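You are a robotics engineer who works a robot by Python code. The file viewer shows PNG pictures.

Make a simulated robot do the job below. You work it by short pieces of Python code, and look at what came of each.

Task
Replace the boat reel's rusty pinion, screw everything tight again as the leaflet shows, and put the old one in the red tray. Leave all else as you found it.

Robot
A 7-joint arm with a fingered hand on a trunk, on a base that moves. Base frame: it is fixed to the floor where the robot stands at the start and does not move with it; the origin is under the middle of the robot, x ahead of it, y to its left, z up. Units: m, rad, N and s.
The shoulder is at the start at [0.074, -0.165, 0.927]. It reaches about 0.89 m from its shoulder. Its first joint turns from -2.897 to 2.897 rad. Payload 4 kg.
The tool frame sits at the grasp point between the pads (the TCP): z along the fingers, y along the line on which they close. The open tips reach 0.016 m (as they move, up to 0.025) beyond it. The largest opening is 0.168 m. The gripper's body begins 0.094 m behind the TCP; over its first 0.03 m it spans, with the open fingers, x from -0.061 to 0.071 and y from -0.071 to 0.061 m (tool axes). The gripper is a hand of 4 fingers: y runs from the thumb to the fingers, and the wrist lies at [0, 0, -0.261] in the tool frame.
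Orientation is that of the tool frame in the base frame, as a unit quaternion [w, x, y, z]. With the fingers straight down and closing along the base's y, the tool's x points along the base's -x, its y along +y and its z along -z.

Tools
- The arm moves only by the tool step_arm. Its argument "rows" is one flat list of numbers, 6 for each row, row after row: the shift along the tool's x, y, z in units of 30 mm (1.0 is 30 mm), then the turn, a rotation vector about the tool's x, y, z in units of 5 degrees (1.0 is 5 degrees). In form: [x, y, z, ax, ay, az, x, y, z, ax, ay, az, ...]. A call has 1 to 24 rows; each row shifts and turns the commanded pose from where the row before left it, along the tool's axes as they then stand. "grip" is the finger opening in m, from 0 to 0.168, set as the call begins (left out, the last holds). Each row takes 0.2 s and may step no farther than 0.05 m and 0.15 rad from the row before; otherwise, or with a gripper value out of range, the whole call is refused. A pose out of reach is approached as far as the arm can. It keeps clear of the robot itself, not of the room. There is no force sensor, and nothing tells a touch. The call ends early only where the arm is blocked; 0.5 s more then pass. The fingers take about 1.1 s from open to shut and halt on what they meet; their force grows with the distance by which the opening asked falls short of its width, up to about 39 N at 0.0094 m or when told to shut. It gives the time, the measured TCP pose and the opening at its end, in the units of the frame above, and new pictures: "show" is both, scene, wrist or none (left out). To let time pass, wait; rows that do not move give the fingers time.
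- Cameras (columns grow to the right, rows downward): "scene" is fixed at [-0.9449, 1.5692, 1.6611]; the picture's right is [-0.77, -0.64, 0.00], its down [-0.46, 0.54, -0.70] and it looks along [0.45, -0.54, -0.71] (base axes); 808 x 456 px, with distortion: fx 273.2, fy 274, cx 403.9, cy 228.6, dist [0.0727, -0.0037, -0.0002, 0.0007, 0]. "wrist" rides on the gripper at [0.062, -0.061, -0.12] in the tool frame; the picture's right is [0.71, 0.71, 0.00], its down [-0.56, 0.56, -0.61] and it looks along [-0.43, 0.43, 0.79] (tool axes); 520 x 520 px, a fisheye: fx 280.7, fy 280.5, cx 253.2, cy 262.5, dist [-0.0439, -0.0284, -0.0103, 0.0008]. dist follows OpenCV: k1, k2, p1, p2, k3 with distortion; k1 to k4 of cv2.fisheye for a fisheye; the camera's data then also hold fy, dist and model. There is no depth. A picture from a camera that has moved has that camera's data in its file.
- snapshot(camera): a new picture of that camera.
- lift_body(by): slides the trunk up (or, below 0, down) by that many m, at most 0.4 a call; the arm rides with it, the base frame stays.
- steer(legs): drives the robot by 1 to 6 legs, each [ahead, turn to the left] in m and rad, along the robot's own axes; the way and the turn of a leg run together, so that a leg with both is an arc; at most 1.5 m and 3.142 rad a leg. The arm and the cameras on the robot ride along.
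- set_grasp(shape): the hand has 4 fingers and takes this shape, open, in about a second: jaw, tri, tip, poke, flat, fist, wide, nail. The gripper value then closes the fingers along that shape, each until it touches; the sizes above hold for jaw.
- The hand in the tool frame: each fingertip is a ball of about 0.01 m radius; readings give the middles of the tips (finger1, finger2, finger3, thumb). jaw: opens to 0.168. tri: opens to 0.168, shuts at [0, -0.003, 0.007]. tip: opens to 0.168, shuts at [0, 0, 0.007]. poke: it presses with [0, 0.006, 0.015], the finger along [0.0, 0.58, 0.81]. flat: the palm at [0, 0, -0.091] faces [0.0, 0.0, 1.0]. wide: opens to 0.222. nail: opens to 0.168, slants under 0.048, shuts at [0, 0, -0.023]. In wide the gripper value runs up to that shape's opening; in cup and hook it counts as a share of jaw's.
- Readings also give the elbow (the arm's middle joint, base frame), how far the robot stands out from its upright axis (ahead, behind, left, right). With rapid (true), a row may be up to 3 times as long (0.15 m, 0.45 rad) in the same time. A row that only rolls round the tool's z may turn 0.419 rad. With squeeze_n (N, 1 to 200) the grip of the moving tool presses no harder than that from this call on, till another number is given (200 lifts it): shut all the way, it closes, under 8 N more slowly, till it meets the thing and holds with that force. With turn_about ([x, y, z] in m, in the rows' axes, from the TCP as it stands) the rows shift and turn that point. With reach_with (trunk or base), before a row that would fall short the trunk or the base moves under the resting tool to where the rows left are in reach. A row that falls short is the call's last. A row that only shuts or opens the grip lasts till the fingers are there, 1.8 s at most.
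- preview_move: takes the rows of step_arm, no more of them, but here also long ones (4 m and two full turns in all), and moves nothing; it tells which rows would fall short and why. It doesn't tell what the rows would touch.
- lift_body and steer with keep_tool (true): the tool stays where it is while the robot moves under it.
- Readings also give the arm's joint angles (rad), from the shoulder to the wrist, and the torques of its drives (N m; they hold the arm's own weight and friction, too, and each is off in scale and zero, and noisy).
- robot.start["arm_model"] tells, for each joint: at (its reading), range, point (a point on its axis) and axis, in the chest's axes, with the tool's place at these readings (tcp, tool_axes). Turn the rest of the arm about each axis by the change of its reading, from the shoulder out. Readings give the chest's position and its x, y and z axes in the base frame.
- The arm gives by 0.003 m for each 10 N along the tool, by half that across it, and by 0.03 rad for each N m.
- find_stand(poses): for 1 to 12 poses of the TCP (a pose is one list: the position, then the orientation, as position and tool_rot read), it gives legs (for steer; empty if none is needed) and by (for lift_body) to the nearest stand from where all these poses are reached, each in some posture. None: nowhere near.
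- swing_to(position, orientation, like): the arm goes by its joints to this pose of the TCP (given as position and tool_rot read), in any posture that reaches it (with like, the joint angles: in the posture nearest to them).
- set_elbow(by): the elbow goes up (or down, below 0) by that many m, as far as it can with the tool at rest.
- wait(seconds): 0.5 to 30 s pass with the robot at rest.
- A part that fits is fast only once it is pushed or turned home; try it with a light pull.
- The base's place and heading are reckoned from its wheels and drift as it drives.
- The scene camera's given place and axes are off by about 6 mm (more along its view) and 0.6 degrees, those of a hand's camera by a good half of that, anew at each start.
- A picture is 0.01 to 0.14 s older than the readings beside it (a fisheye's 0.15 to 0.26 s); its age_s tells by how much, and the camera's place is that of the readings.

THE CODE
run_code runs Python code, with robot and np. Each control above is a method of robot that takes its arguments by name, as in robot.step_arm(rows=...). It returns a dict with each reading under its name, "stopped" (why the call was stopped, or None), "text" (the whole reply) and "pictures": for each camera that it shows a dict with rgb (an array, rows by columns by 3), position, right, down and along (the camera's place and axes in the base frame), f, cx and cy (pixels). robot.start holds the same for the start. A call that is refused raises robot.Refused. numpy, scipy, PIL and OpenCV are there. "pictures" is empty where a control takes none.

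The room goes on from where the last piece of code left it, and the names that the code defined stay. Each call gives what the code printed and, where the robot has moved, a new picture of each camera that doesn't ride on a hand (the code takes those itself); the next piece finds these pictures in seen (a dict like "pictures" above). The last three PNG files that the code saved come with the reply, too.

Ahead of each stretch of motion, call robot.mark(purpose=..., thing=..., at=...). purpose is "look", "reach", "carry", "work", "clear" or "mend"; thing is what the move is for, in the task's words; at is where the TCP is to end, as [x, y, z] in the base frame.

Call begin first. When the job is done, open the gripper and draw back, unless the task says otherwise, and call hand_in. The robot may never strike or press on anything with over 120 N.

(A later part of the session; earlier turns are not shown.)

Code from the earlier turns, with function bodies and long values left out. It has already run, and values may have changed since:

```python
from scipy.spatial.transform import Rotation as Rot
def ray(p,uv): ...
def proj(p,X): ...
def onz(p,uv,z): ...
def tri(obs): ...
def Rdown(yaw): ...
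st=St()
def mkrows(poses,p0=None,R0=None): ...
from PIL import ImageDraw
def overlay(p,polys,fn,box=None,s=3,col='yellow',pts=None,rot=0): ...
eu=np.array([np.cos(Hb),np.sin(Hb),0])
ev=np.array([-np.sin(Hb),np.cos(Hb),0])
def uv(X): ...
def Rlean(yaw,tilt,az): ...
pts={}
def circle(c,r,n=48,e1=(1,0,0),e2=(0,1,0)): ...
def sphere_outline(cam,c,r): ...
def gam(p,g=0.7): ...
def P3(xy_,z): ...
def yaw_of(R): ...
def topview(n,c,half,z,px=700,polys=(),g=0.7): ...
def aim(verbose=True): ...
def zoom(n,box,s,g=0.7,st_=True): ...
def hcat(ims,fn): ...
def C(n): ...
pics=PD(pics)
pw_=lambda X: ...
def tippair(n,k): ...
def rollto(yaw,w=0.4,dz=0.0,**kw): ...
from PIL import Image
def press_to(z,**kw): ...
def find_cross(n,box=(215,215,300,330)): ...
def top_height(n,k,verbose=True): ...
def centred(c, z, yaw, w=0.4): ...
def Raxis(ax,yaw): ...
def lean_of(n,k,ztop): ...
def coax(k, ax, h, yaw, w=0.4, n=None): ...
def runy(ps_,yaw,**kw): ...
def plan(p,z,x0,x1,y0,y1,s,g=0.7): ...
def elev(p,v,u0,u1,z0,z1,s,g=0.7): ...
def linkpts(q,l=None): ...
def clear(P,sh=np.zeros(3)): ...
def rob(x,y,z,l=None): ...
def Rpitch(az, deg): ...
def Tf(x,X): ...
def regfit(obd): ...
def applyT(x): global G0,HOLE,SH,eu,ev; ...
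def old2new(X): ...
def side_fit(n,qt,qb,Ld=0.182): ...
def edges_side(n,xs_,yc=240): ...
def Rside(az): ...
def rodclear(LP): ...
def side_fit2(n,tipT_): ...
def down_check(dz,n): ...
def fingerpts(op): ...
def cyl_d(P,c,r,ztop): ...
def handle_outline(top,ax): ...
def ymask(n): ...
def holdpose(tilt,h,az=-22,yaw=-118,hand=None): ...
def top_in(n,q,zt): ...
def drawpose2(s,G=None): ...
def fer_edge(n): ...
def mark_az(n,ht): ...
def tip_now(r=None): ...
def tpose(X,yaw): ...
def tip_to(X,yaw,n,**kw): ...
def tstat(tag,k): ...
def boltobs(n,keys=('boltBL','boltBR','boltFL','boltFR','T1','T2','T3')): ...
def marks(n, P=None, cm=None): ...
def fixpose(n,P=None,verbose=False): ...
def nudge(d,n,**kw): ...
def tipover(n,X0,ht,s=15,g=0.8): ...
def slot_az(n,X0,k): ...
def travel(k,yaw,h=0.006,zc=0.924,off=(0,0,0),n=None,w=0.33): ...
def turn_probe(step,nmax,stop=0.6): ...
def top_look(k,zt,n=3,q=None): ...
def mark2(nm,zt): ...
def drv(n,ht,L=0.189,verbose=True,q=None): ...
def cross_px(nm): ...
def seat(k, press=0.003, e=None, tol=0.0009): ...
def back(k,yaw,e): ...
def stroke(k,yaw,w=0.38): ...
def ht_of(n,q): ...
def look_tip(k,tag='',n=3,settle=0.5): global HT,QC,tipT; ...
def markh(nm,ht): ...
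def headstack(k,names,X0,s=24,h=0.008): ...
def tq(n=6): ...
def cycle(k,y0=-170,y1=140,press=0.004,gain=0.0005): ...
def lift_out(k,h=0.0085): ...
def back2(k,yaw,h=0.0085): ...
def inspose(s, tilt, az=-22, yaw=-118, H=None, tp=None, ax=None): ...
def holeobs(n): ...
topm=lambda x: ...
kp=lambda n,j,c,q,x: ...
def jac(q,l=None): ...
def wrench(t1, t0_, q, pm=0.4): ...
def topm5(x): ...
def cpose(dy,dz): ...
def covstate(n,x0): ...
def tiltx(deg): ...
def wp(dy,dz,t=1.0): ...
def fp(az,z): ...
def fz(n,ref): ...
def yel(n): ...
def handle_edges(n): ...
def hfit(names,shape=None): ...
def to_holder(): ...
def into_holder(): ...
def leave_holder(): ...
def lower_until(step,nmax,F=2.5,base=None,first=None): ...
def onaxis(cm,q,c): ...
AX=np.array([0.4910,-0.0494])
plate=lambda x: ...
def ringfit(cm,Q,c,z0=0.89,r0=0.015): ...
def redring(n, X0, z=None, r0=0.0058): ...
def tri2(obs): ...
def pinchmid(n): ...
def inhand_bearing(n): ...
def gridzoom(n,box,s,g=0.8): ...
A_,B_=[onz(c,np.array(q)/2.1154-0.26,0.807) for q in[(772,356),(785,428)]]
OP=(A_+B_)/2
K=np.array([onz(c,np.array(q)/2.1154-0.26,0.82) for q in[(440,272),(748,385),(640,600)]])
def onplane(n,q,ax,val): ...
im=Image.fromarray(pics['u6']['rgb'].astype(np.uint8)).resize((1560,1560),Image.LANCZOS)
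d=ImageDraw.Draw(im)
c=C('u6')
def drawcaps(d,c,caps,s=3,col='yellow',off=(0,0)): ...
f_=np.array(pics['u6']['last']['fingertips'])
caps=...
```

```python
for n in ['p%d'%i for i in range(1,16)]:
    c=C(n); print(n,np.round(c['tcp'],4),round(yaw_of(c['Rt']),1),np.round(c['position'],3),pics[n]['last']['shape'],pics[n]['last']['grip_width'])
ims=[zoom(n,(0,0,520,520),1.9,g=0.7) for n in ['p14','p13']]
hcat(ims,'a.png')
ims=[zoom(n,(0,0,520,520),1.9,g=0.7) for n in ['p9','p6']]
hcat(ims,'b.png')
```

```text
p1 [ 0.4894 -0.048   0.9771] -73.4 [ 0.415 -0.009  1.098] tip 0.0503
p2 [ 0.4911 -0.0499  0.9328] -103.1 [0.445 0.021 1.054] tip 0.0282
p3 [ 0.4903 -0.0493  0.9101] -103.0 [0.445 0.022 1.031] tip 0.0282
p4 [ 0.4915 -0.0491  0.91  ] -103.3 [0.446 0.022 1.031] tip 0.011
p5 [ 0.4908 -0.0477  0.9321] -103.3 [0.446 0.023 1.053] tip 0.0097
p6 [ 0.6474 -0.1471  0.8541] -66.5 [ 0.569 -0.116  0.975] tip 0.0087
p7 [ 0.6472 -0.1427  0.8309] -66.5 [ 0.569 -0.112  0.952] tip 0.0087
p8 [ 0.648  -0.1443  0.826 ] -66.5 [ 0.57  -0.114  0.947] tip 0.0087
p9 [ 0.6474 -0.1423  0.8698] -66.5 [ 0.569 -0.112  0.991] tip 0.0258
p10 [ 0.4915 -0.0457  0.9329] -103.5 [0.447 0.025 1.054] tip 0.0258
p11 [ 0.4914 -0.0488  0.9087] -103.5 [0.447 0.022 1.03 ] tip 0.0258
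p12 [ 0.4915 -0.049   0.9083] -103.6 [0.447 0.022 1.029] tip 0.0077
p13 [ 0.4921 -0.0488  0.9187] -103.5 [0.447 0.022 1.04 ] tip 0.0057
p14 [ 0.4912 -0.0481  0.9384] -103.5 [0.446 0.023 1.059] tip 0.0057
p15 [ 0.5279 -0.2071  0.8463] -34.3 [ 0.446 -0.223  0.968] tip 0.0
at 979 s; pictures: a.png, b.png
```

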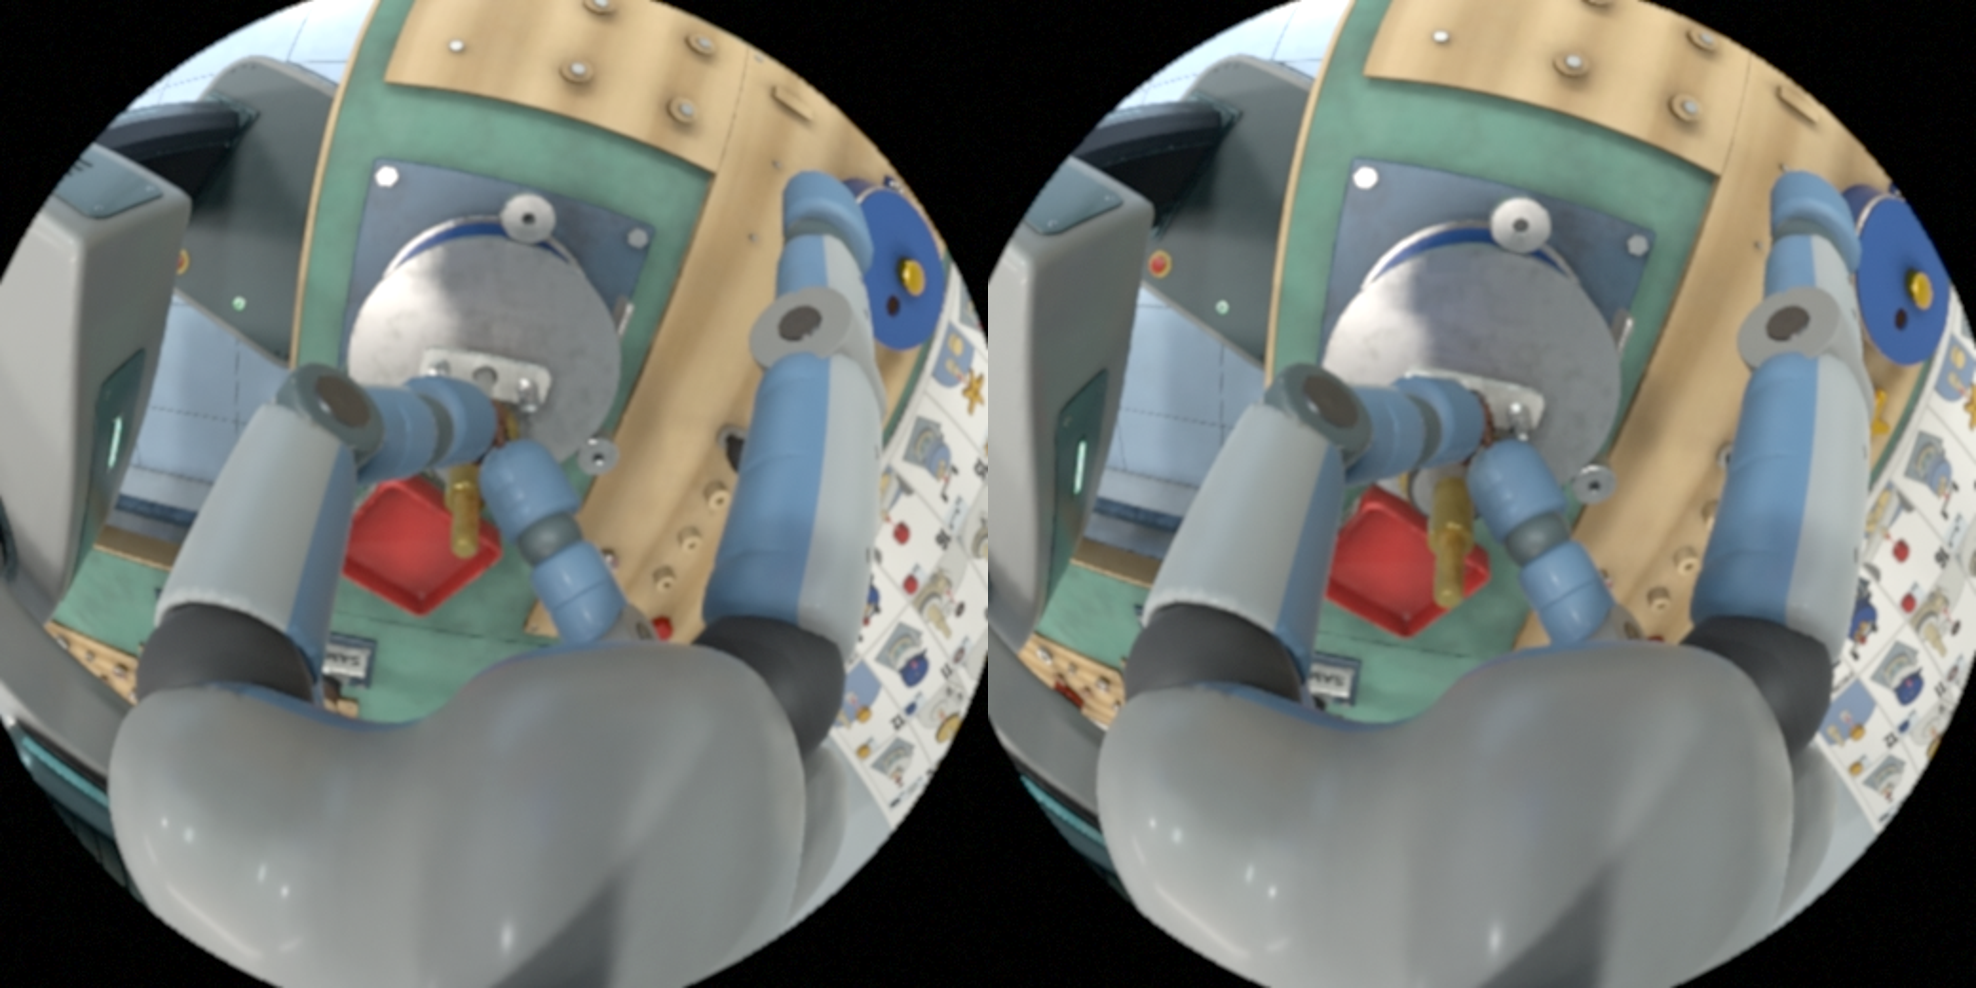

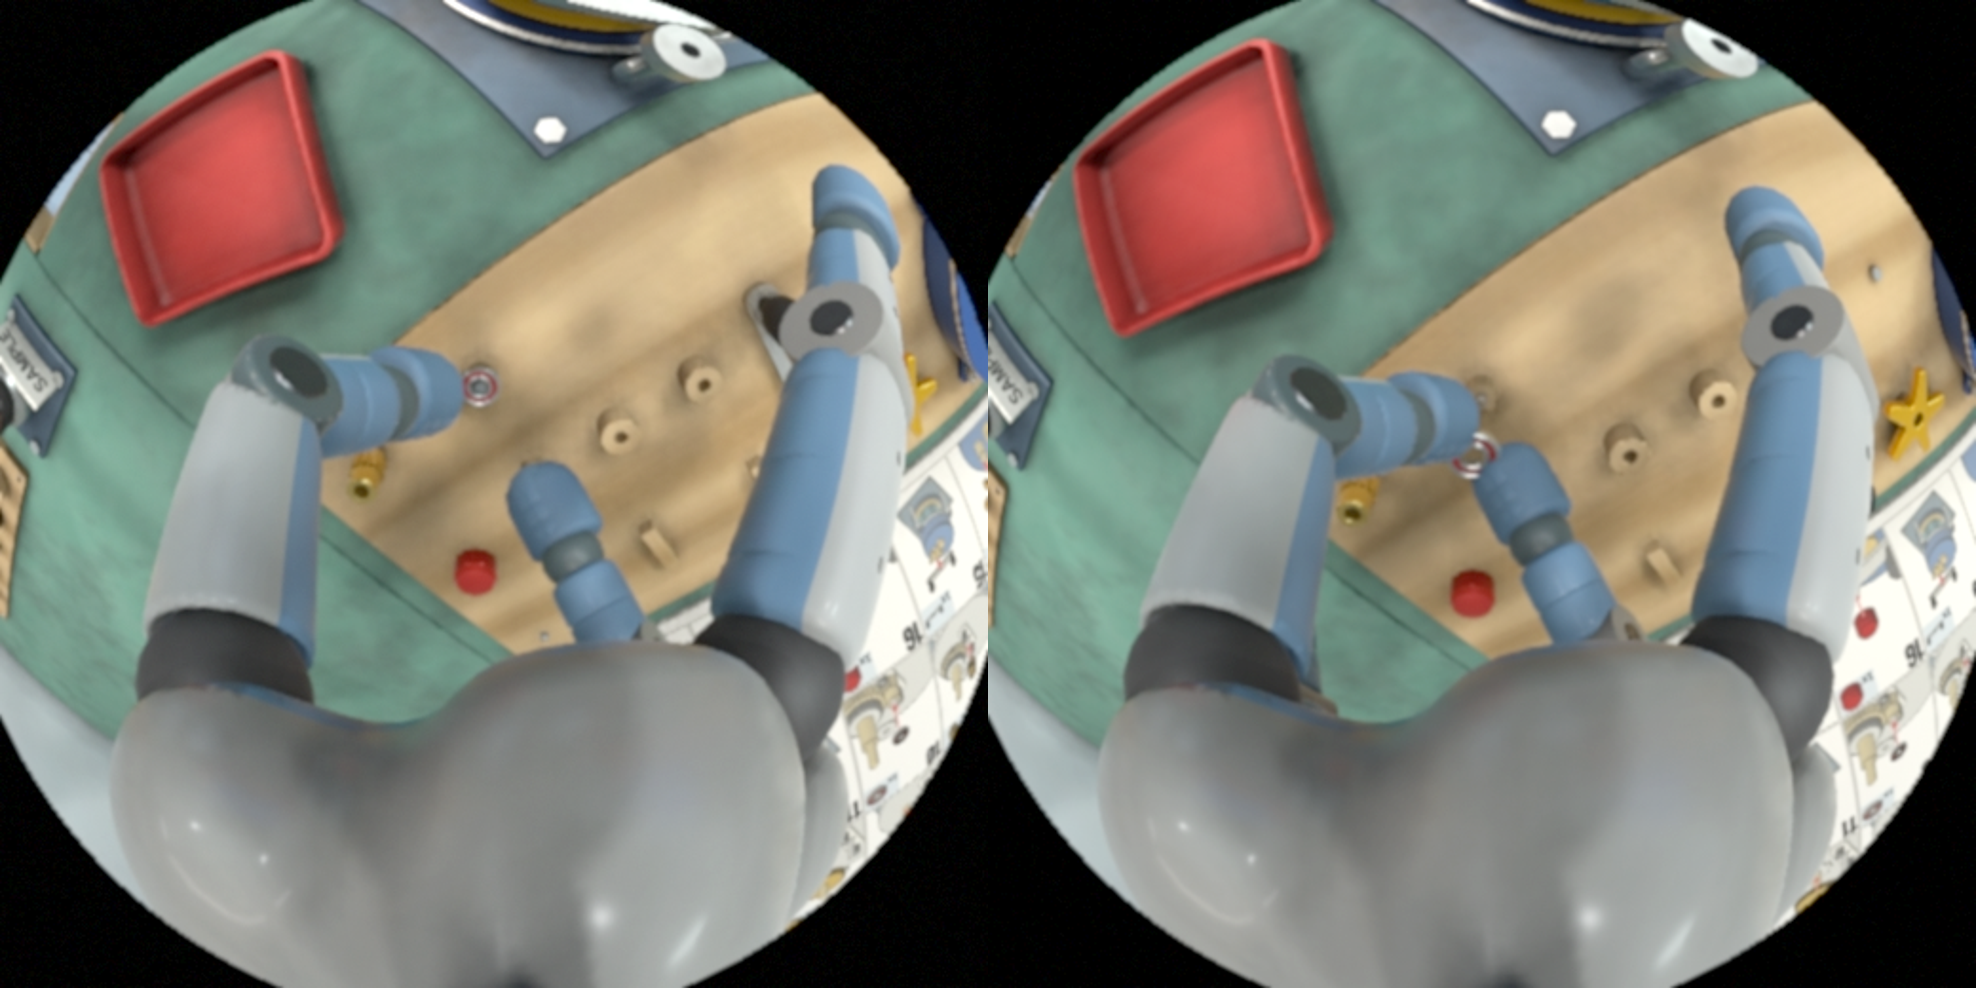

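```python
def rrect(c,ang,a,b,z,r=0.008):
    t=np.radians(ang); e1=np.array([np.cos(t),np.sin(t)]); e2=np.array([-e1[1],e1[0]]); out=[]
    for sx,sy,a0 in [(1,1,0),(-1,1,90),(-1,-1,180),(1,-1,270)]:
        for k in np.linspace(0,90,6):
            th=np.radians(a0+k); q=np.array(c)+(sx*(a-r)+r*np.cos(th))*e1+(sy*(b-r)+r*np.sin(th))*e2; out.append([q[0],q[1],z])
    out.append(out[0]); return np.array(out)
A_=tri([C('p9'),C('p15')],[(283/1.9,56/1.9),(876/2.5,466/2.5)]) if False else None
for n,qs in [('p9',[(287/1.9,54/1.9),(341/1.9,245/1.9),(148/1.9,325/1.9),(103/1.9,165/1.9)]),('p15',[(877/2.5,464/2.5),(530/2.5,326/2.5)])]:
    for z in (0.815,0.82,0.825):
        print(n,z,[np.round(onz(C(n),q,z)[:2],4) for q in qs])
```

```text
p9 0.815 [array([ 0.4979, -0.1548]), array([ 0.5803, -0.168 ]), array([ 0.5662, -0.2567]), array([ 0.4823, -0.2435])]
p9 0.82 [array([ 0.4999, -0.1536]), array([ 0.58  , -0.1664]), array([ 0.5663, -0.2526]), array([ 0.4848, -0.2397])]
p9 0.825 [array([ 0.5019, -0.1523]), array([ 0.5797, -0.1648]), array([ 0.5664, -0.2485]), array([ 0.4872, -0.236 ])]
p15 0.815 [array([ 0.4947, -0.1544]), array([ 0.4784, -0.2406])]
p15 0.82 [array([ 0.4931, -0.1567]), array([ 0.4774, -0.24  ])]
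p15 0.825 [array([ 0.4915, -0.1589]), array([ 0.4763, -0.2395])]
at 979 s; pictures: none, as the robot has not moved
```

```python
c=C('p15')
def toolpt(c,q,axis,val):
    o=c['Rt'].T@(c['position']-c['tcp']); d=c['Rt'].T@ray(c,q); return o+d*(val-o[axis])/d[axis]
print('idle knuckle',np.round(toolpt(c,(1043/2.5,428/2.5),1,-0.011),4))
print('thumb knuckle shut',np.round(toolpt(c,(470/2.5,552/2.5),0,0.011),4))
c9=C('p9'); print('thumb knuckle 0.026',np.round(toolpt(c9,(298/1.9,373/1.9),0,0.011),4))
PIN=np.array([0.494,-0.139,0.807]); pa=np.array([np.cos(np.radians(31)),np.sin(np.radians(31)),0])
TRAYC=np.array([0.5305,-0.2035]); 
rim=rrect(TRAYC,-9,0.0445,0.0465,0.814)
hc=[overlay(gam(C(n)),[rim,rrect(TRAYC,-9,0.0445,0.0465,0.80),[PIN-pa*0.0125,PIN+pa*0.0125]],'t.png',box,s) for n,box,s in [('p15',(170,100,420,320),4),('p9',(30,0,280,220),4)]]
hcat(hc,'a.png')
```

```text
idle knuckle [ 0.0779 -0.011  -0.0519]
thumb knuckle shut [ 0.011  -0.0434 -0.0418]
thumb knuckle 0.026 [ 0.011  -0.0569 -0.0416]
at 979 s; pictures: t.png, a.png
```

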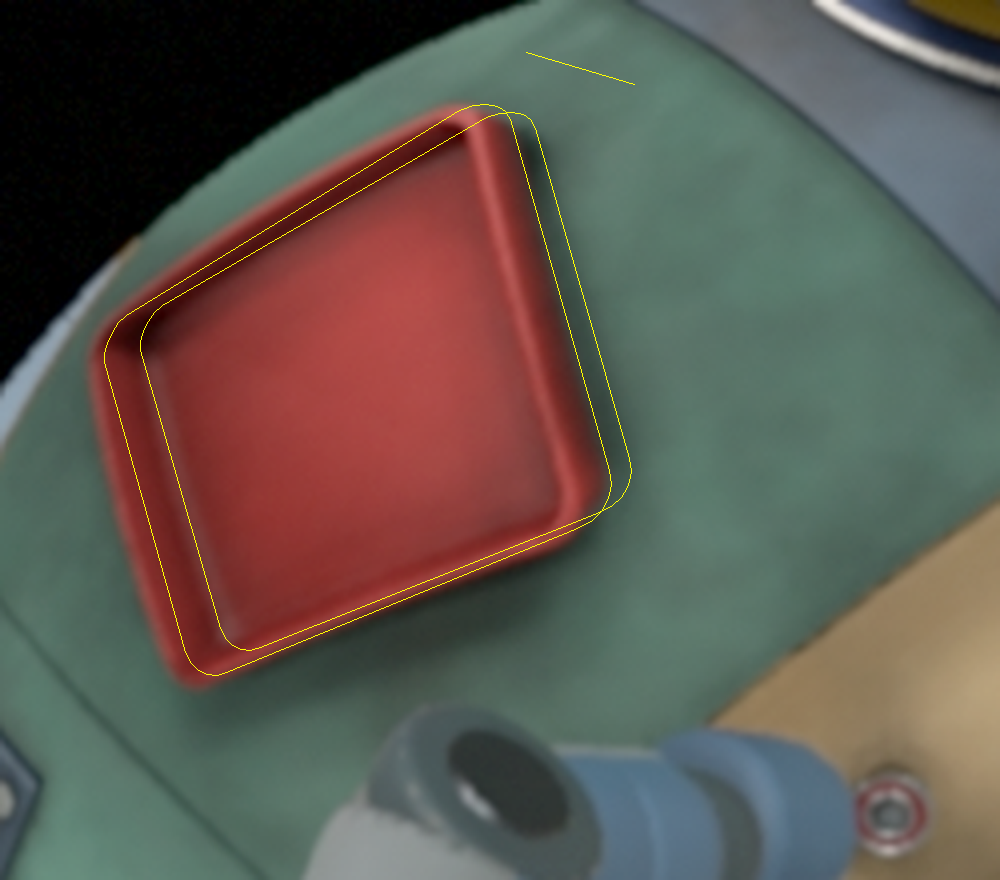

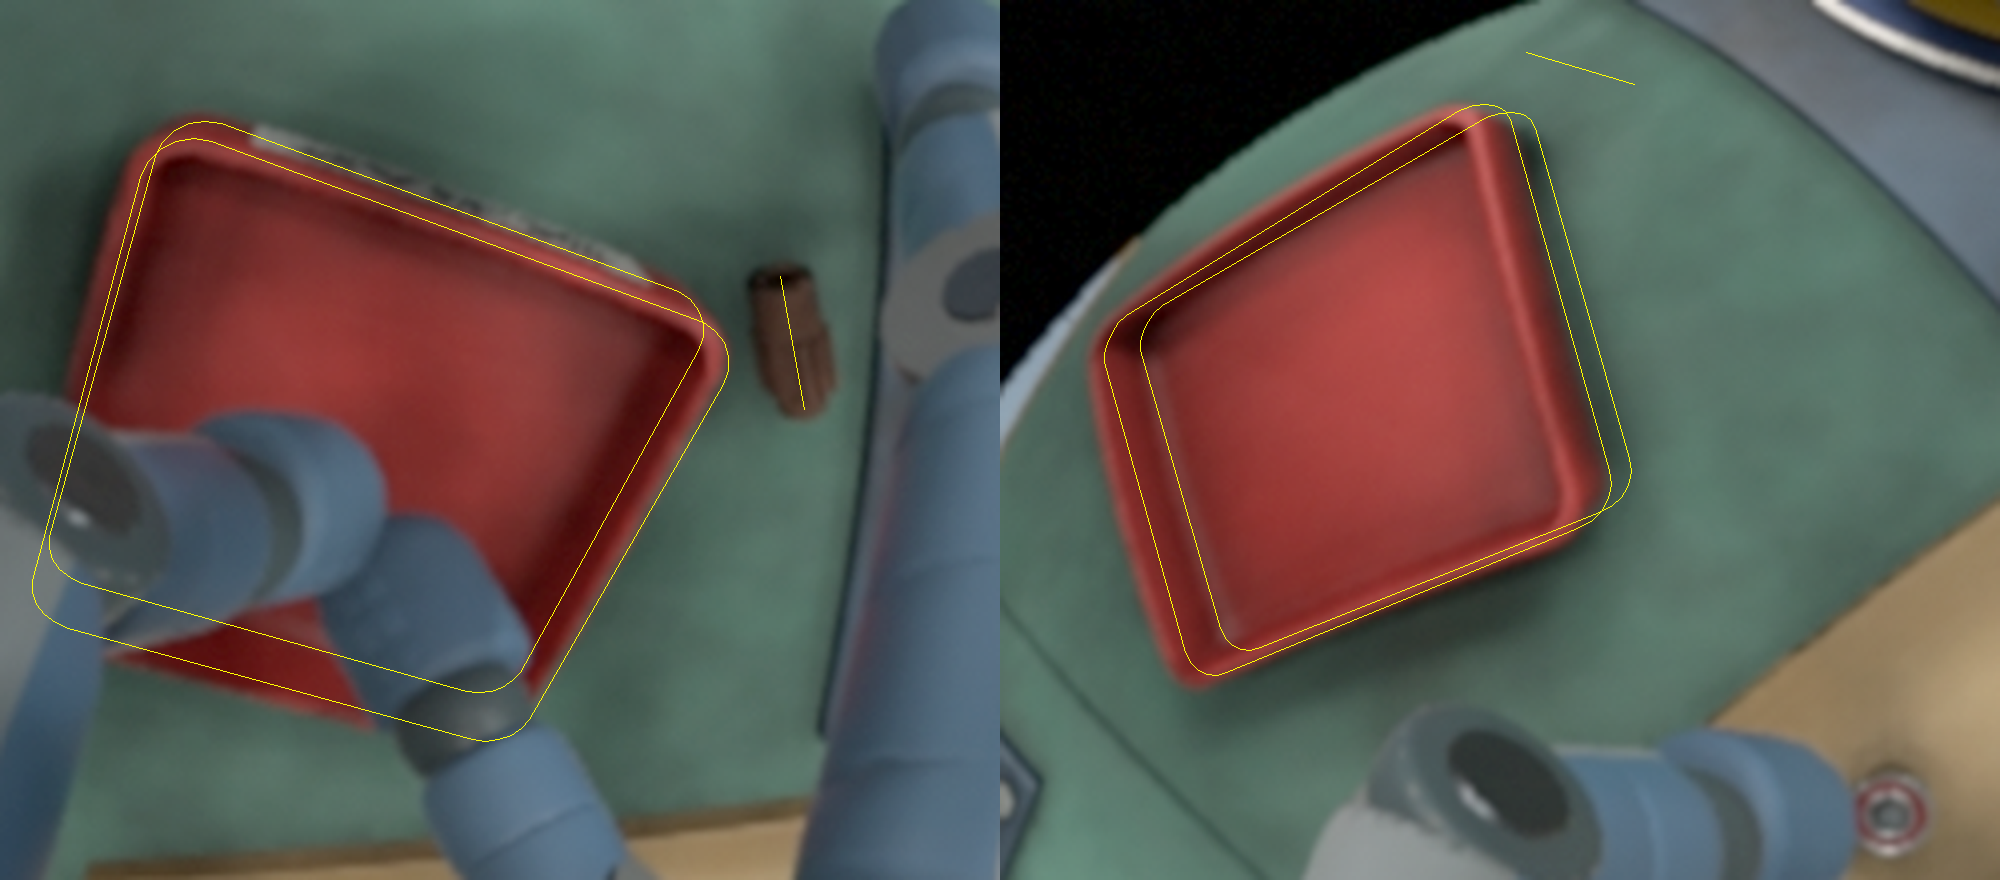

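```python
TRAYC=np.array([0.5312,-0.2038]); rim=rrect(TRAYC,-9,0.0435,0.0455,0.82)
def knuckle(rt): return np.interp(rt,[0.007,0.0205,0.036,0.072,0.103,0.124],[0.0434,0.057,0.066,0.079,0.080,0.09]),np.interp(rt,[0.007,0.0205,0.036,0.072,0.103,0.124],[-0.042,-0.0416,-0.045,-0.053,-0.053,-0.06])
def handballs(rts,zts=(0.0065,)*4):
    B=[]
    for k,(rt,zt) in enumerate(zip(rts,zts)):
        d=np.array([[1,0],[0,1],[-1,0],[0,-1]][k],float); rk,zk=knuckle(rt)
        for u in np.linspace(0,1,9): B.append([*(d*(rt+(rk-rt)*u)),zt+(zk-zt)*u,0.0102+0.0023*u,k])
        for u in np.linspace(0.15,1,7): B.append([*(d*(rk+(0.04-rk)*u)),zk+(-0.105-zk)*u,0.013,k])
    return np.array(B)
def dcyl(P,c,r,z0,z1):
    a=np.hypot(P[:,0]-c[0],P[:,1]-c[1])-r; b=np.maximum(z0-P[:,2],P[:,2]-z1)
    return np.where((a>0)&(b>0),np.hypot(a,b),np.maximum(a,b))
def dtray(P):
    t=np.radians(-9); e1=np.array([np.cos(t),np.sin(t)]); e2=np.array([-e1[1],e1[0]]); q=np.abs(np.c_[(P[:,:2]-TRAYC)@e1,(P[:,:2]-TRAYC)@e2])-[0.0435-0.006,0.0455-0.006]
    s=np.linalg.norm(np.maximum(q,0),axis=1)+np.minimum(q.max(1),0)-0.006   # signed distance to outer outline
    a=np.abs(s+0.0015)-0.0015; b=P[:,2]-0.82
    return np.where((a>0)&(b>0),np.hypot(a,b),np.maximum(a,b))
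AXc=np.array([0.4913,-0.0494]); DS=np.array([0.4995,-0.0743])
def clear(p,R,B):
    P=p+B[:,:3]@R.T; r=B[:,3]
    reel=np.min([dcyl(P,AXc,0.052,0.8,0.879),dcyl(P,DS,0.022,0.87,0.896),dcyl(P,DS,0.006,0.87,0.9455)],axis=0)-r
    post=np.min([np.minimum(dcyl(P,pts[k],0.0045,0.8,0.87),dcyl(P,pts[k],0.009,0.864,0.879)) for k in('sF','sB')],axis=0)-r
    v=P[:,:2]@ev[:2]; a=-0.264-v; b=P[:,2]-0.805; plate=np.where((a>0)&(b>0),np.hypot(a,b),np.maximum(a,b))-r
    return dict(reel=reel.min(),post=post.min(),plate=plate.min(),tray=(dtray(P)-r).min(),bench=(P[:,2]-0.8-r).min())
res=[]
B=handballs([0.024]*4)
for yaw in range(-90,0,5):
  for tilt in (0,5,10,15,20,25):
    for az in range(0,360,20) if tilt else [0]:
        R=Rlean(yaw,tilt,az); tipsz=(B[::16,:3]@R.T)[:,2]; mid=R@np.array([0,0,0.0065])
        p=np.r_[PIN[:2]-mid[:2],0.8105-tipsz.min()]
        d=clear(p,R,B); res.append((min(d['reel'],d['post']),d['tray'],d['plate'],yaw,tilt,az,np.round((-R[:,2])[:2],2)))
res.sort(key=lambda r:-(min(r[0],0.003)*3+min(r[1],0.002)+min(r[2],0.0)-r[4]*0.0002))
for r in res[:25]: print(np.round(np.array(r[:3])*1000,1),r[3:])
```

```text
[ 4.8 -7.9  6.3] (-35, 25, 60, array([-0.21, -0.37]))
[ 2.4 -6.5  7.7] (-25, 25, 80, array([-0.07, -0.42]))
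[ 4.3 -9.6  4.8] (-40, 20, 60, array([-0.17, -0.3 ]))
[ 3.2 -9.7  6.9] (-30, 20, 100, array([ 0.06, -0.34]))
[  3.1 -10.7   2. ] (-35, 15, 140, array([ 0.2 , -0.17]))
[ 4.5 -8.8  9.4] (-25, 25, 100, array([ 0.07, -0.42]))
[  3.9 -10.8   3.6] (-35, 15, 120, array([ 0.13, -0.22]))
[ 5.7 -8.8  8.3] (-30, 25, 80, array([-0.07, -0.42]))
[  3.  -10.8   4.2] (-40, 15, 100, array([ 0.04, -0.25]))
[ 4.1 -9.   9.9] (-60, 25, 80, array([-0.07, -0.42]))
[  3.1 -11.    3.4] (-40, 15, 120, array([ 0.13, -0.22]))
[  3.  -11.1   4.1] (-35, 15, 100, array([ 0.04, -0.25]))
[ 4.4 -9.2  9.4] (-25, 25, 120, array([ 0.21, -0.37]))
[ 3.9 -9.2 11. ] (-60, 25, 100, array([ 0.07, -0.42]))
[  6.7 -10.3   6.5] (-40, 20, 80, array([-0.06, -0.34]))
[  5.7 -10.5   7.3] (-45, 20, 100, array([ 0.06, -0.34]))
[ 8.3 -9.5  7.1] (-40, 25, 60, array([-0.21, -0.37]))
[  7.5 -10.5   5.9] (-45, 20, 120, array([ 0.17, -0.3 ]))
[  7.5 -10.7   6.2] (-35, 20, 120, array([ 0.17, -0.3 ]))
[ 2.7 -9.9  8.1] (-55, 20, 100, array([ 0.06, -0.34]))
[ 2.4 -7.8  8.6] (-65, 25, 80, array([-0.07, -0.42]))
[  3.3 -10.8   6.7] (-45, 20, 80, array([-0.06, -0.34]))
[  8.2 -10.8   7.1] (-40, 20, 100, array([ 0.06, -0.34]))
[11.6 -9.9 10. ] (-45, 25, 100, array([ 0.07, -0.42]))
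[  5.1 -10.9   6.2] (-35, 20, 80, array([-0.06, -0.34]))
at 979 s; pictures: none, as the robot has not moved
```

```python
def clear2(p,R,B):
    d=clear(p,R,B); P=p+B[:,:3]@R.T; r=B[:,3]
    d['chest']=(np.where(P[:,2]<0.95,(P[:,:2]-np.array([0.168,-0.2014]))@np.array([np.cos(-0.18),np.sin(-0.18)])-0.17,1)-r).min()
    u=P[:,:2]@eu[:2]; a=0.54-u; b=P[:,2]-0.809; d['board']=(np.where((a>0)&(b>0),np.hypot(a,b),np.maximum(a,b))-r).min()
    return d
def ranges(ok,vals):
    out=[];s=None
    for o,v_ in zip(list(ok)+[False],list(vals)+[None]):
        if o and s is None: s=v_
        if o: e=v_
        if not o and s is not None: out.append((s,e)); s=None
    return out
Bt=handballs([0.110,0.0215,0.110,0.0215],(0.0005,0.0065,0.0005,0.0065)); Bj=handballs([0.025]*4)
azs=list(range(0,180,5))
for q in [(0.494,-0.139),(0.477,-0.149),(0.468,-0.154),(0.46,-0.16),(0.451,-0.165),(0.455,-0.17),(0.455,-0.18),(0.46,-0.15),(0.45,-0.15),(0.53,-0.135),(0.55,-0.135),(0.565,-0.135),(0.58,-0.135),(0.59,-0.15),(0.6,-0.17)]:
    line=''
    for nm,B in (('tip',Bt),('jaw',Bj)):
        ok=[]
        for a_ in azs:
            d=clear2(P3(q,0.8175),Rdown(a_-90),B); d.pop('bench'); d['plate']+=0.003; ok.append(min(d.values())>0.002)
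        line+=' %s closing az %s'%(nm,ranges(ok,azs))
    print(q,np.round(uv(np.array(q)),3),line)
for n in ['p15']:
    print([np.round(uv(onz(C(n),q,0.8)),4) for q in [(300/2.5,278/2.5),(700/2.5,196/2.5),(1000/2.5,221/2.5),(700/2.5,184/2.5),(1000/2.5,210/2.5)]])
zoom('p15',(230,50,460,230),6).save('a.png')
```

```text
(0.494, -0.139) [ 0.431 -0.279]  tip closing az [] jaw closing az []
(0.477, -0.149) [ 0.412 -0.283]  tip closing az [] jaw closing az []
(0.468, -0.154) [ 0.402 -0.286]  tip closing az [] jaw closing az []
(0.46, -0.16) [ 0.392 -0.289]  tip closing az [(50, 50)] jaw closing az []
(0.451, -0.165) [ 0.382 -0.291]  tip closing az [(25, 25)] jaw closing az []
(0.455, -0.17) [ 0.384 -0.297]  tip closing az [(30, 30), (115, 130)] jaw closing az [(35, 35), (125, 125)]
(0.455, -0.18) [ 0.381 -0.306]  tip closing az [(35, 40), (110, 125)] jaw closing az []
(0.46, -0.15) [ 0.395 -0.279]  tip closing az [] jaw closing az []
(0.45, -0.15) [ 0.386 -0.276]  tip closing az [] jaw closing az []
(0.53, -0.135) [ 0.466 -0.286]  tip closing az [] jaw closing az []
(0.55, -0.135) [ 0.485 -0.292]  tip closing az [] jaw closing az []
(0.565, -0.135) [ 0.5   -0.296]  tip closing az [] jaw closing az []
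(0.58, -0.135) [ 0.514 -0.3  ]  tip closing az [] jaw closing az []
(0.59, -0.15) [ 0.519 -0.318]  tip closing az [] jaw closing az []
(0.6, -0.17) [ 0.523 -0.34 ]  tip closing az [] jaw closing az []
[array([ 0.3603, -0.4308,  0.8   ]), array([ 0.3598, -0.3303,  0.8   ]), array([ 0.3614, -0.2517,  0.8   ]), array([ 0.3566, -0.33  ,  0.8   ]), array([ 0.358 , -0.2514,  0.8   ])]
at 979 s; pictures: a.png
```

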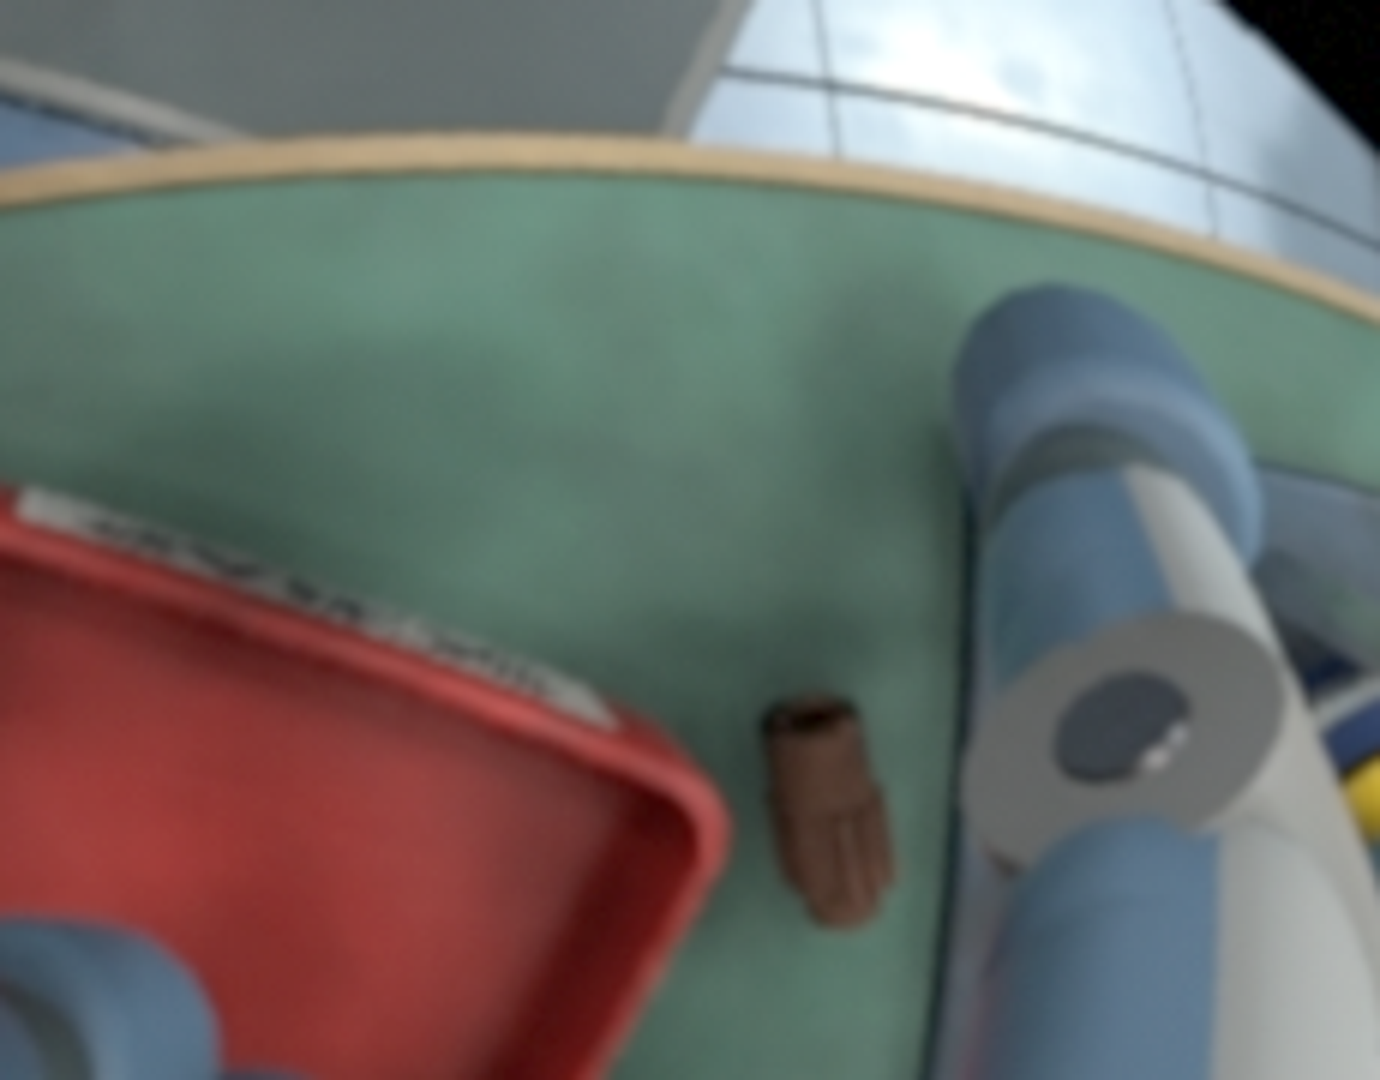

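```python
def Rleanpinch(a,th):
    # finger2 toward azimuth a, the hand leaned by th toward azimuth a+90
    return Rdown(a-90)@Rot.from_rotvec([0,np.radians(-th),0]).as_matrix()
print(np.round(-Rleanpinch(130,25)[:,2],2))
def clear3(p,R,B):
    d=clear2(p,R,B); P=p+B[:,:3]@R.T; r=B[:,3]; u=P[:,:2]@eu[:2]; a=0.356-u; b=P[:,2]-0.8
    db=np.where((a>0)&(b>0),np.hypot(a,b),np.maximum(a,b))-r; idle=np.isin(B[:,4],(0,2)); d['bench']=db[idle].min()
    v=P[:,:2]@ev[:2]; a=np.maximum(-0.264-v,np.maximum(0.383-u,u-0.527)); b=P[:,2]-0.805; d['plate']=(np.where((a>0)&(b>0),np.hypot(a,b),np.maximum(a,b))-r).min()
    return d
def pinchpose(mid,R): return np.array(mid)-R@np.array([0,0,0.0062])
B1=handballs([0.110,0.0195,0.110,0.0195],(0.0005,0.0062,0.0005,0.0062))
for a in (121,126,131,136,141):
    for th in (10,15,20,25,30,35):
        R=Rleanpinch(a,th); p=pinchpose(P3(PIN[:2]-pa[:2]*0.002,0.8102),R); d=clear3(p,R,B1)
        print(a,th,{k:round(v*1000,1) for k,v in d.items() if k not in('board',)})
```

```text
[-0.32 -0.27  0.91]
121 10 {'reel': np.float64(-6.0), 'post': np.float64(-9.3), 'plate': np.float64(-5.0), 'tray': np.float64(-9.7), 'bench': np.float64(20.7), 'chest': np.float64(45.7)}
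121 15 {'reel': np.float64(-2.2), 'post': np.float64(-9.9), 'plate': np.float64(-5.0), 'tray': np.float64(-9.7), 'bench': np.float64(18.3), 'chest': np.float64(46.9)}
121 20 {'reel': np.float64(1.5), 'post': np.float64(-8.8), 'plate': np.float64(-5.0), 'tray': np.float64(-9.7), 'bench': np.float64(16.2), 'chest': np.float64(48.8)}
121 25 {'reel': np.float64(4.6), 'post': np.float64(-6.0), 'plate': np.float64(-5.0), 'tray': np.float64(-9.7), 'bench': np.float64(14.7), 'chest': np.float64(49.3)}
121 30 {'reel': np.float64(6.9), 'post': np.float64(-3.3), 'plate': np.float64(-5.0), 'tray': np.float64(-9.7), 'bench': np.float64(12.2), 'chest': np.float64(48.2)}
121 35 {'reel': np.float64(8.6), 'post': np.float64(-0.6), 'plate': np.float64(-5.0), 'tray': np.float64(-9.7), 'bench': np.float64(7.6), 'chest': np.float64(47.8)}
126 10 {'reel': np.float64(-1.1), 'post': np.float64(-8.9), 'plate': np.float64(-5.0), 'tray': np.float64(-10.8), 'bench': np.float64(18.3), 'chest': np.float64(52.4)}
126 15 {'reel': np.float64(2.8), 'post': np.float64(-7.5), 'plate': np.float64(-5.0), 'tray': np.float64(-10.8), 'bench': np.float64(15.8), 'chest': np.float64(53.5)}
126 20 {'reel': np.float64(6.2), 'post': np.float64(-4.8), 'plate': np.float64(-5.0), 'tray': np.float64(-10.8), 'bench': np.float64(13.7), 'chest': np.float64(55.1)}
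126 25 {'reel': np.float64(8.7), 'post': np.float64(-1.3), 'plate': np.float64(-5.0), 'tray': np.float64(-10.8), 'bench': np.float64(12.2), 'chest': np.float64(55.4)}
126 30 {'reel': np.float64(10.5), 'post': np.float64(1.8), 'plate': np.float64(-5.0), 'tray': np.float64(-10.8), 'bench': np.float64(9.8), 'chest': np.float64(54.5)}
126 35 {'reel': np.float64(11.7), 'post': np.float64(4.8), 'plate': np.float64(-5.0), 'tray': np.float64(-10.8), 'bench': np.float64(5.3), 'chest': np.float64(52.1)}
131 10 {'reel': np.float64(3.8), 'post': np.float64(-6.6), 'plate': np.float64(-5.0), 'tray': np.float64(-11.3), 'bench': np.float64(15.1), 'chest': np.float64(59.5)}
131 15 {'reel': np.float64(6.8), 'post': np.float64(-3.7), 'plate': np.float64(-5.0), 'tray': np.float64(-11.3), 'bench': np.float64(12.5), 'chest': np.float64(60.5)}
131 20 {'reel': np.float64(7.0), 'post': np.float64(-0.2), 'plate': np.float64(-5.0), 'tray': np.float64(-11.3), 'bench': np.float64(10.4), 'chest': np.float64(62.0)}
131 25 {'reel': np.float64(7.4), 'post': np.float64(3.3), 'plate': np.float64(-5.0), 'tray': np.float64(-11.3), 'bench': np.float64(8.9), 'chest': np.float64(62.1)}
131 30 {'reel': np.float64(8.0), 'post': np.float64(4.8), 'plate': np.float64(-5.0), 'tray': np.float64(-11.3), 'bench': np.float64(6.7), 'chest': np.float64(59.1)}
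131 35 {'reel': np.float64(8.9), 'post': np.float64(7.1), 'plate': np.float64(-5.0), 'tray': np.float64(-11.3), 'bench': np.float64(2.4), 'chest': np.float64(54.0)}
136 10 {'reel': np.float64(0.5), 'post': np.float64(-3.1), 'plate': np.float64(-5.0), 'tray': np.float64(-10.2), 'bench': np.float64(11.0), 'chest': np.float64(67.2)}
136 15 {'reel': np.float64(0.5), 'post': np.float64(-1.4), 'plate': np.float64(-5.0), 'tray': np.float64(-10.0), 'bench': np.float64(8.4), 'chest': np.float64(68.1)}
136 20 {'reel': np.float64(0.8), 'post': np.float64(-2.3), 'plate': np.float64(-5.0), 'tray': np.float64(-10.0), 'bench': np.float64(6.4), 'chest': np.float64(69.4)}
136 25 {'reel': np.float64(1.2), 'post': np.float64(-4.1), 'plate': np.float64(-5.0), 'tray': np.float64(-10.0), 'bench': np.float64(5.0), 'chest': np.float64(65.7)}
136 30 {'reel': np.float64(1.9), 'post': np.float64(-2.4), 'plate': np.float64(-5.0), 'tray': np.float64(-10.0), 'bench': np.float64(2.9), 'chest': np.float64(60.9)}
136 35 {'reel': np.float64(3.2), 'post': np.float64(1.1), 'plate': np.float64(-5.0), 'tray': np.float64(-10.0), 'bench': np.float64(-1.2), 'chest': np.float64(56.4)}
141 10 {'reel': np.float64(-6.1), 'post': np.float64(-9.8), 'plate': np.float64(-5.0), 'tray': np.float64(-12.0), 'bench': np.float64(6.3), 'chest': np.float64(72.5)}
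141 15 {'reel': np.float64(-5.9), 'post': np.float64(-9.2), 'plate': np.float64(-5.0), 'tray': np.float64(-11.5), 'bench': np.float64(3.7), 'chest': np.float64(70.5)}
141 20 {'reel': np.float64(-5.6), 'post': np.float64(-9.5), 'plate': np.float64(-5.0), 'tray': np.float64(-11.1), 'bench': np.float64(1.8), 'chest': np.float64(68.6)}
141 25 {'reel': np.float64(-4.9), 'post': np.float64(-8.1), 'plate': np.float64(-5.0), 'tray': np.float64(-10.7), 'bench': np.float64(0.4), 'chest': np.float64(66.4)}
141 30 {'reel': np.float64(-4.1), 'post': np.float64(-8.0), 'plate': np.float64(-5.0), 'tray': np.float64(-10.3), 'bench': np.float64(-1.5), 'chest': np.float64(63.3)}
141 35 {'reel': np.float64(-3.2), 'post': np.float64(-2.8), 'plate': np.float64(-5.0), 'tray': np.float64(-9.9), 'bench': np.float64(-5.5), 'chest': np.float64(59.4)}
at 979 s; pictures: none, as the robot has not moved
```

```python
def Rlp(a,th,ph): # then leaned by ph toward the thumb's side
    t=np.radians(a); return Rot.from_rotvec(np.array([np.sin(t),-np.cos(t),0])*np.radians(ph)).as_matrix()@Rleanpinch(a,th)
print(np.round(-Rlp(128,0,10)[:,2],2))
TRAYC0=TRAYC.copy(); TRAYC=TRAYC0+0.028*np.array([np.cos(np.radians(-99)),np.sin(np.radians(-99))])
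for a in (120,124,128,132):
    for th in (10,15,20,25):
      for ph in (8,):
        R=Rlp(a,th,ph); p=pinchpose(P3(PIN[:2]-pa[:2]*0.001,0.8125),R); d=clear3(p,R,B1)
        print(a,th,ph,{k:float(round(v*1000,1)) for k,v in d.items()})
TRAYC=TRAYC0
c=C('p15'); print('sample stand',[np.round(onz(c,q,0.805),3) for q in [(168/2.5,328/2.5),(238/2.5,553/2.5),(100/2.5,590/2.5)]])
```

```text
[ 0.11 -0.14  0.98]
120 10 8 {'reel': -4.6, 'post': -3.2, 'plate': 0.0, 'tray': 0.7, 'bench': 21.1, 'chest': 44.0, 'board': 18.2}
120 15 8 {'reel': -1.1, 'post': -4.7, 'plate': 0.0, 'tray': -0.2, 'bench': 18.3, 'chest': 44.4, 'board': 27.6}
120 20 8 {'reel': 2.3, 'post': -5.3, 'plate': 0.0, 'tray': -1.3, 'bench': 16.1, 'chest': 45.4, 'board': 36.9}
120 25 8 {'reel': 5.4, 'post': -5.0, 'plate': 0.0, 'tray': -2.3, 'bench': 14.5, 'chest': 47.0, 'board': 46.1}
124 10 8 {'reel': -1.3, 'post': -3.7, 'plate': 0.0, 'tray': 1.6, 'bench': 19.3, 'chest': 49.1, 'board': 18.5}
124 15 8 {'reel': 2.3, 'post': -4.2, 'plate': 0.0, 'tray': 0.5, 'bench': 16.6, 'chest': 49.3, 'board': 27.9}
124 20 8 {'reel': 5.8, 'post': -3.7, 'plate': 0.0, 'tray': -0.7, 'bench': 14.4, 'chest': 50.1, 'board': 37.2}
124 25 8 {'reel': 8.5, 'post': -2.5, 'plate': 0.0, 'tray': -1.9, 'bench': 12.8, 'chest': 51.5, 'board': 46.5}
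128 10 8 {'reel': 2.0, 'post': -3.4, 'plate': 0.0, 'tray': 2.7, 'bench': 17.0, 'chest': 54.5, 'board': 19.1}
128 15 8 {'reel': 5.8, 'post': -2.8, 'plate': 0.0, 'tray': 1.4, 'bench': 14.3, 'chest': 54.6, 'board': 28.4}
128 20 8 {'reel': 9.0, 'post': -1.4, 'plate': 0.0, 'tray': 0.1, 'bench': 12.2, 'chest': 55.2, 'board': 37.7}
128 25 8 {'reel': 11.1, 'post': 0.5, 'plate': 0.0, 'tray': -1.3, 'bench': 10.6, 'chest': 56.4, 'board': 46.9}
132 10 8 {'reel': 5.5, 'post': -2.1, 'plate': 0.0, 'tray': 4.1, 'bench': 14.3, 'chest': 60.3, 'board': 20.0}
132 15 8 {'reel': 9.2, 'post': -0.6, 'plate': 0.0, 'tray': 2.7, 'bench': 11.6, 'chest': 60.2, 'board': 29.2}
132 20 8 {'reel': 11.8, 'post': 1.4, 'plate': 0.0, 'tray': 1.2, 'bench': 9.5, 'chest': 60.7, 'board': 38.4}
132 25 8 {'reel': 13.3, 'post': 3.8, 'plate': 0.0, 'tray': -0.3, 'bench': 8.0, 'chest': 61.6, 'board': 47.6}
sample stand [array([ 0.483, -0.348,  0.805]), array([ 0.555, -0.325,  0.805]), array([ 0.578, -0.396,  0.805])]
at 979 s; pictures: none, as the robot has not moved
```

```python
def dirv(a): return np.array([np.cos(np.radians(a)),np.sin(np.radians(a))])
fmt=lambda d:{k:float(round(v*1000,1)) for k,v in d.items()}
for az,D in ((-54,0.02),(-54,0.025),(-54,0.03),(-30,0.025),(-75,0.025)):
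    TRAYC=TRAYC0+D*dirv(az)
    for a,th,ph in ((130,24,4),(128,27,4),(132,22,4)):
        R=Rlp(a,th,ph); p=pinchpose(P3(PIN[:2]-pa[:2]*0.001-dirv(a)*0.003,0.8132),R); print(az,D,a,th,ph,fmt(clear3(p,R,B1)))
TRAYC=TRAYC0
R=Rlp(130,24,4); p=pinchpose(P3(PIN[:2]-pa[:2]*0.001-dirv(130)*0.003,0.8132),R); print(p)
aim(False); print(robot.preview_move(rows=mkrows([(np.array([0.55,-0.23,0.88]),Rdown(0)),(p-R[:,2]*0.06+[0,-0.01,0],R),(p,R)]))['text'])
```

```text
-54 0.02 130 24 4 {'reel': 12.5, 'post': 1.7, 'plate': -0.6, 'tray': -7.9, 'bench': 8.4, 'chest': 63.1, 'board': 46.5}
-54 0.02 128 27 4 {'reel': 12.3, 'post': 1.7, 'plate': -0.6, 'tray': -8.4, 'bench': 8.9, 'chest': 61.5, 'board': 51.7}
-54 0.02 132 22 4 {'reel': 13.0, 'post': 2.2, 'plate': -0.6, 'tray': -7.3, 'bench': 7.5, 'chest': 65.3, 'board': 43.1}
-54 0.025 130 24 4 {'reel': 12.5, 'post': 1.7, 'plate': -0.6, 'tray': -3.7, 'bench': 8.4, 'chest': 63.1, 'board': 46.5}
-54 0.025 128 27 4 {'reel': 12.3, 'post': 1.7, 'plate': -0.6, 'tray': -4.1, 'bench': 8.9, 'chest': 61.5, 'board': 51.7}
-54 0.025 132 22 4 {'reel': 13.0, 'post': 2.2, 'plate': -0.6, 'tray': -3.4, 'bench': 7.5, 'chest': 65.3, 'board': 43.1}
-54 0.03 130 24 4 {'reel': 12.5, 'post': 1.7, 'plate': -0.6, 'tray': -1.5, 'bench': 8.4, 'chest': 63.1, 'board': 46.5}
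-54 0.03 128 27 4 {'reel': 12.3, 'post': 1.7, 'plate': -0.6, 'tray': -1.6, 'bench': 8.9, 'chest': 61.5, 'board': 51.7}
-54 0.03 132 22 4 {'reel': 13.0, 'post': 2.2, 'plate': -0.6, 'tray': -1.2, 'bench': 7.5, 'chest': 65.3, 'board': 43.1}
-30 0.025 130 24 4 {'reel': 12.5, 'post': 1.7, 'plate': -0.6, 'tray': -4.0, 'bench': 8.4, 'chest': 63.1, 'board': 46.5}
-30 0.025 128 27 4 {'reel': 12.3, 'post': 1.7, 'plate': -0.6, 'tray': -3.0, 'bench': 8.9, 'chest': 61.5, 'board': 51.7}
-30 0.025 132 22 4 {'reel': 13.0, 'post': 2.2, 'plate': -0.6, 'tray': -4.7, 'bench': 7.5, 'chest': 65.3, 'board': 43.1}
-75 0.025 130 24 4 {'reel': 12.5, 'post': 1.7, 'plate': -0.6, 'tray': -2.3, 'bench': 8.4, 'chest': 63.1, 'board': 46.5}
-75 0.025 128 27 4 {'reel': 12.3, 'post': 1.7, 'plate': -0.6, 'tray': -3.4, 'bench': 8.9, 'chest': 61.5, 'board': 51.7}
-75 0.025 132 22 4 {'reel': 13.0, 'post': 2.2, 'plate': -0.6, 'tray': -1.3, 'bench': 7.5, 'chest': 65.3, 'board': 43.1}
[ 0.4934 -0.1437  0.8189]
every row is in reach
fingertips at the last pose, as now bent (base frame): [[0.42, -0.201, 0.775], [0.491, -0.136, 0.814], [0.569, -0.086, 0.857], [0.499, -0.147, 0.813]]
at 979 s; pictures: scene
```

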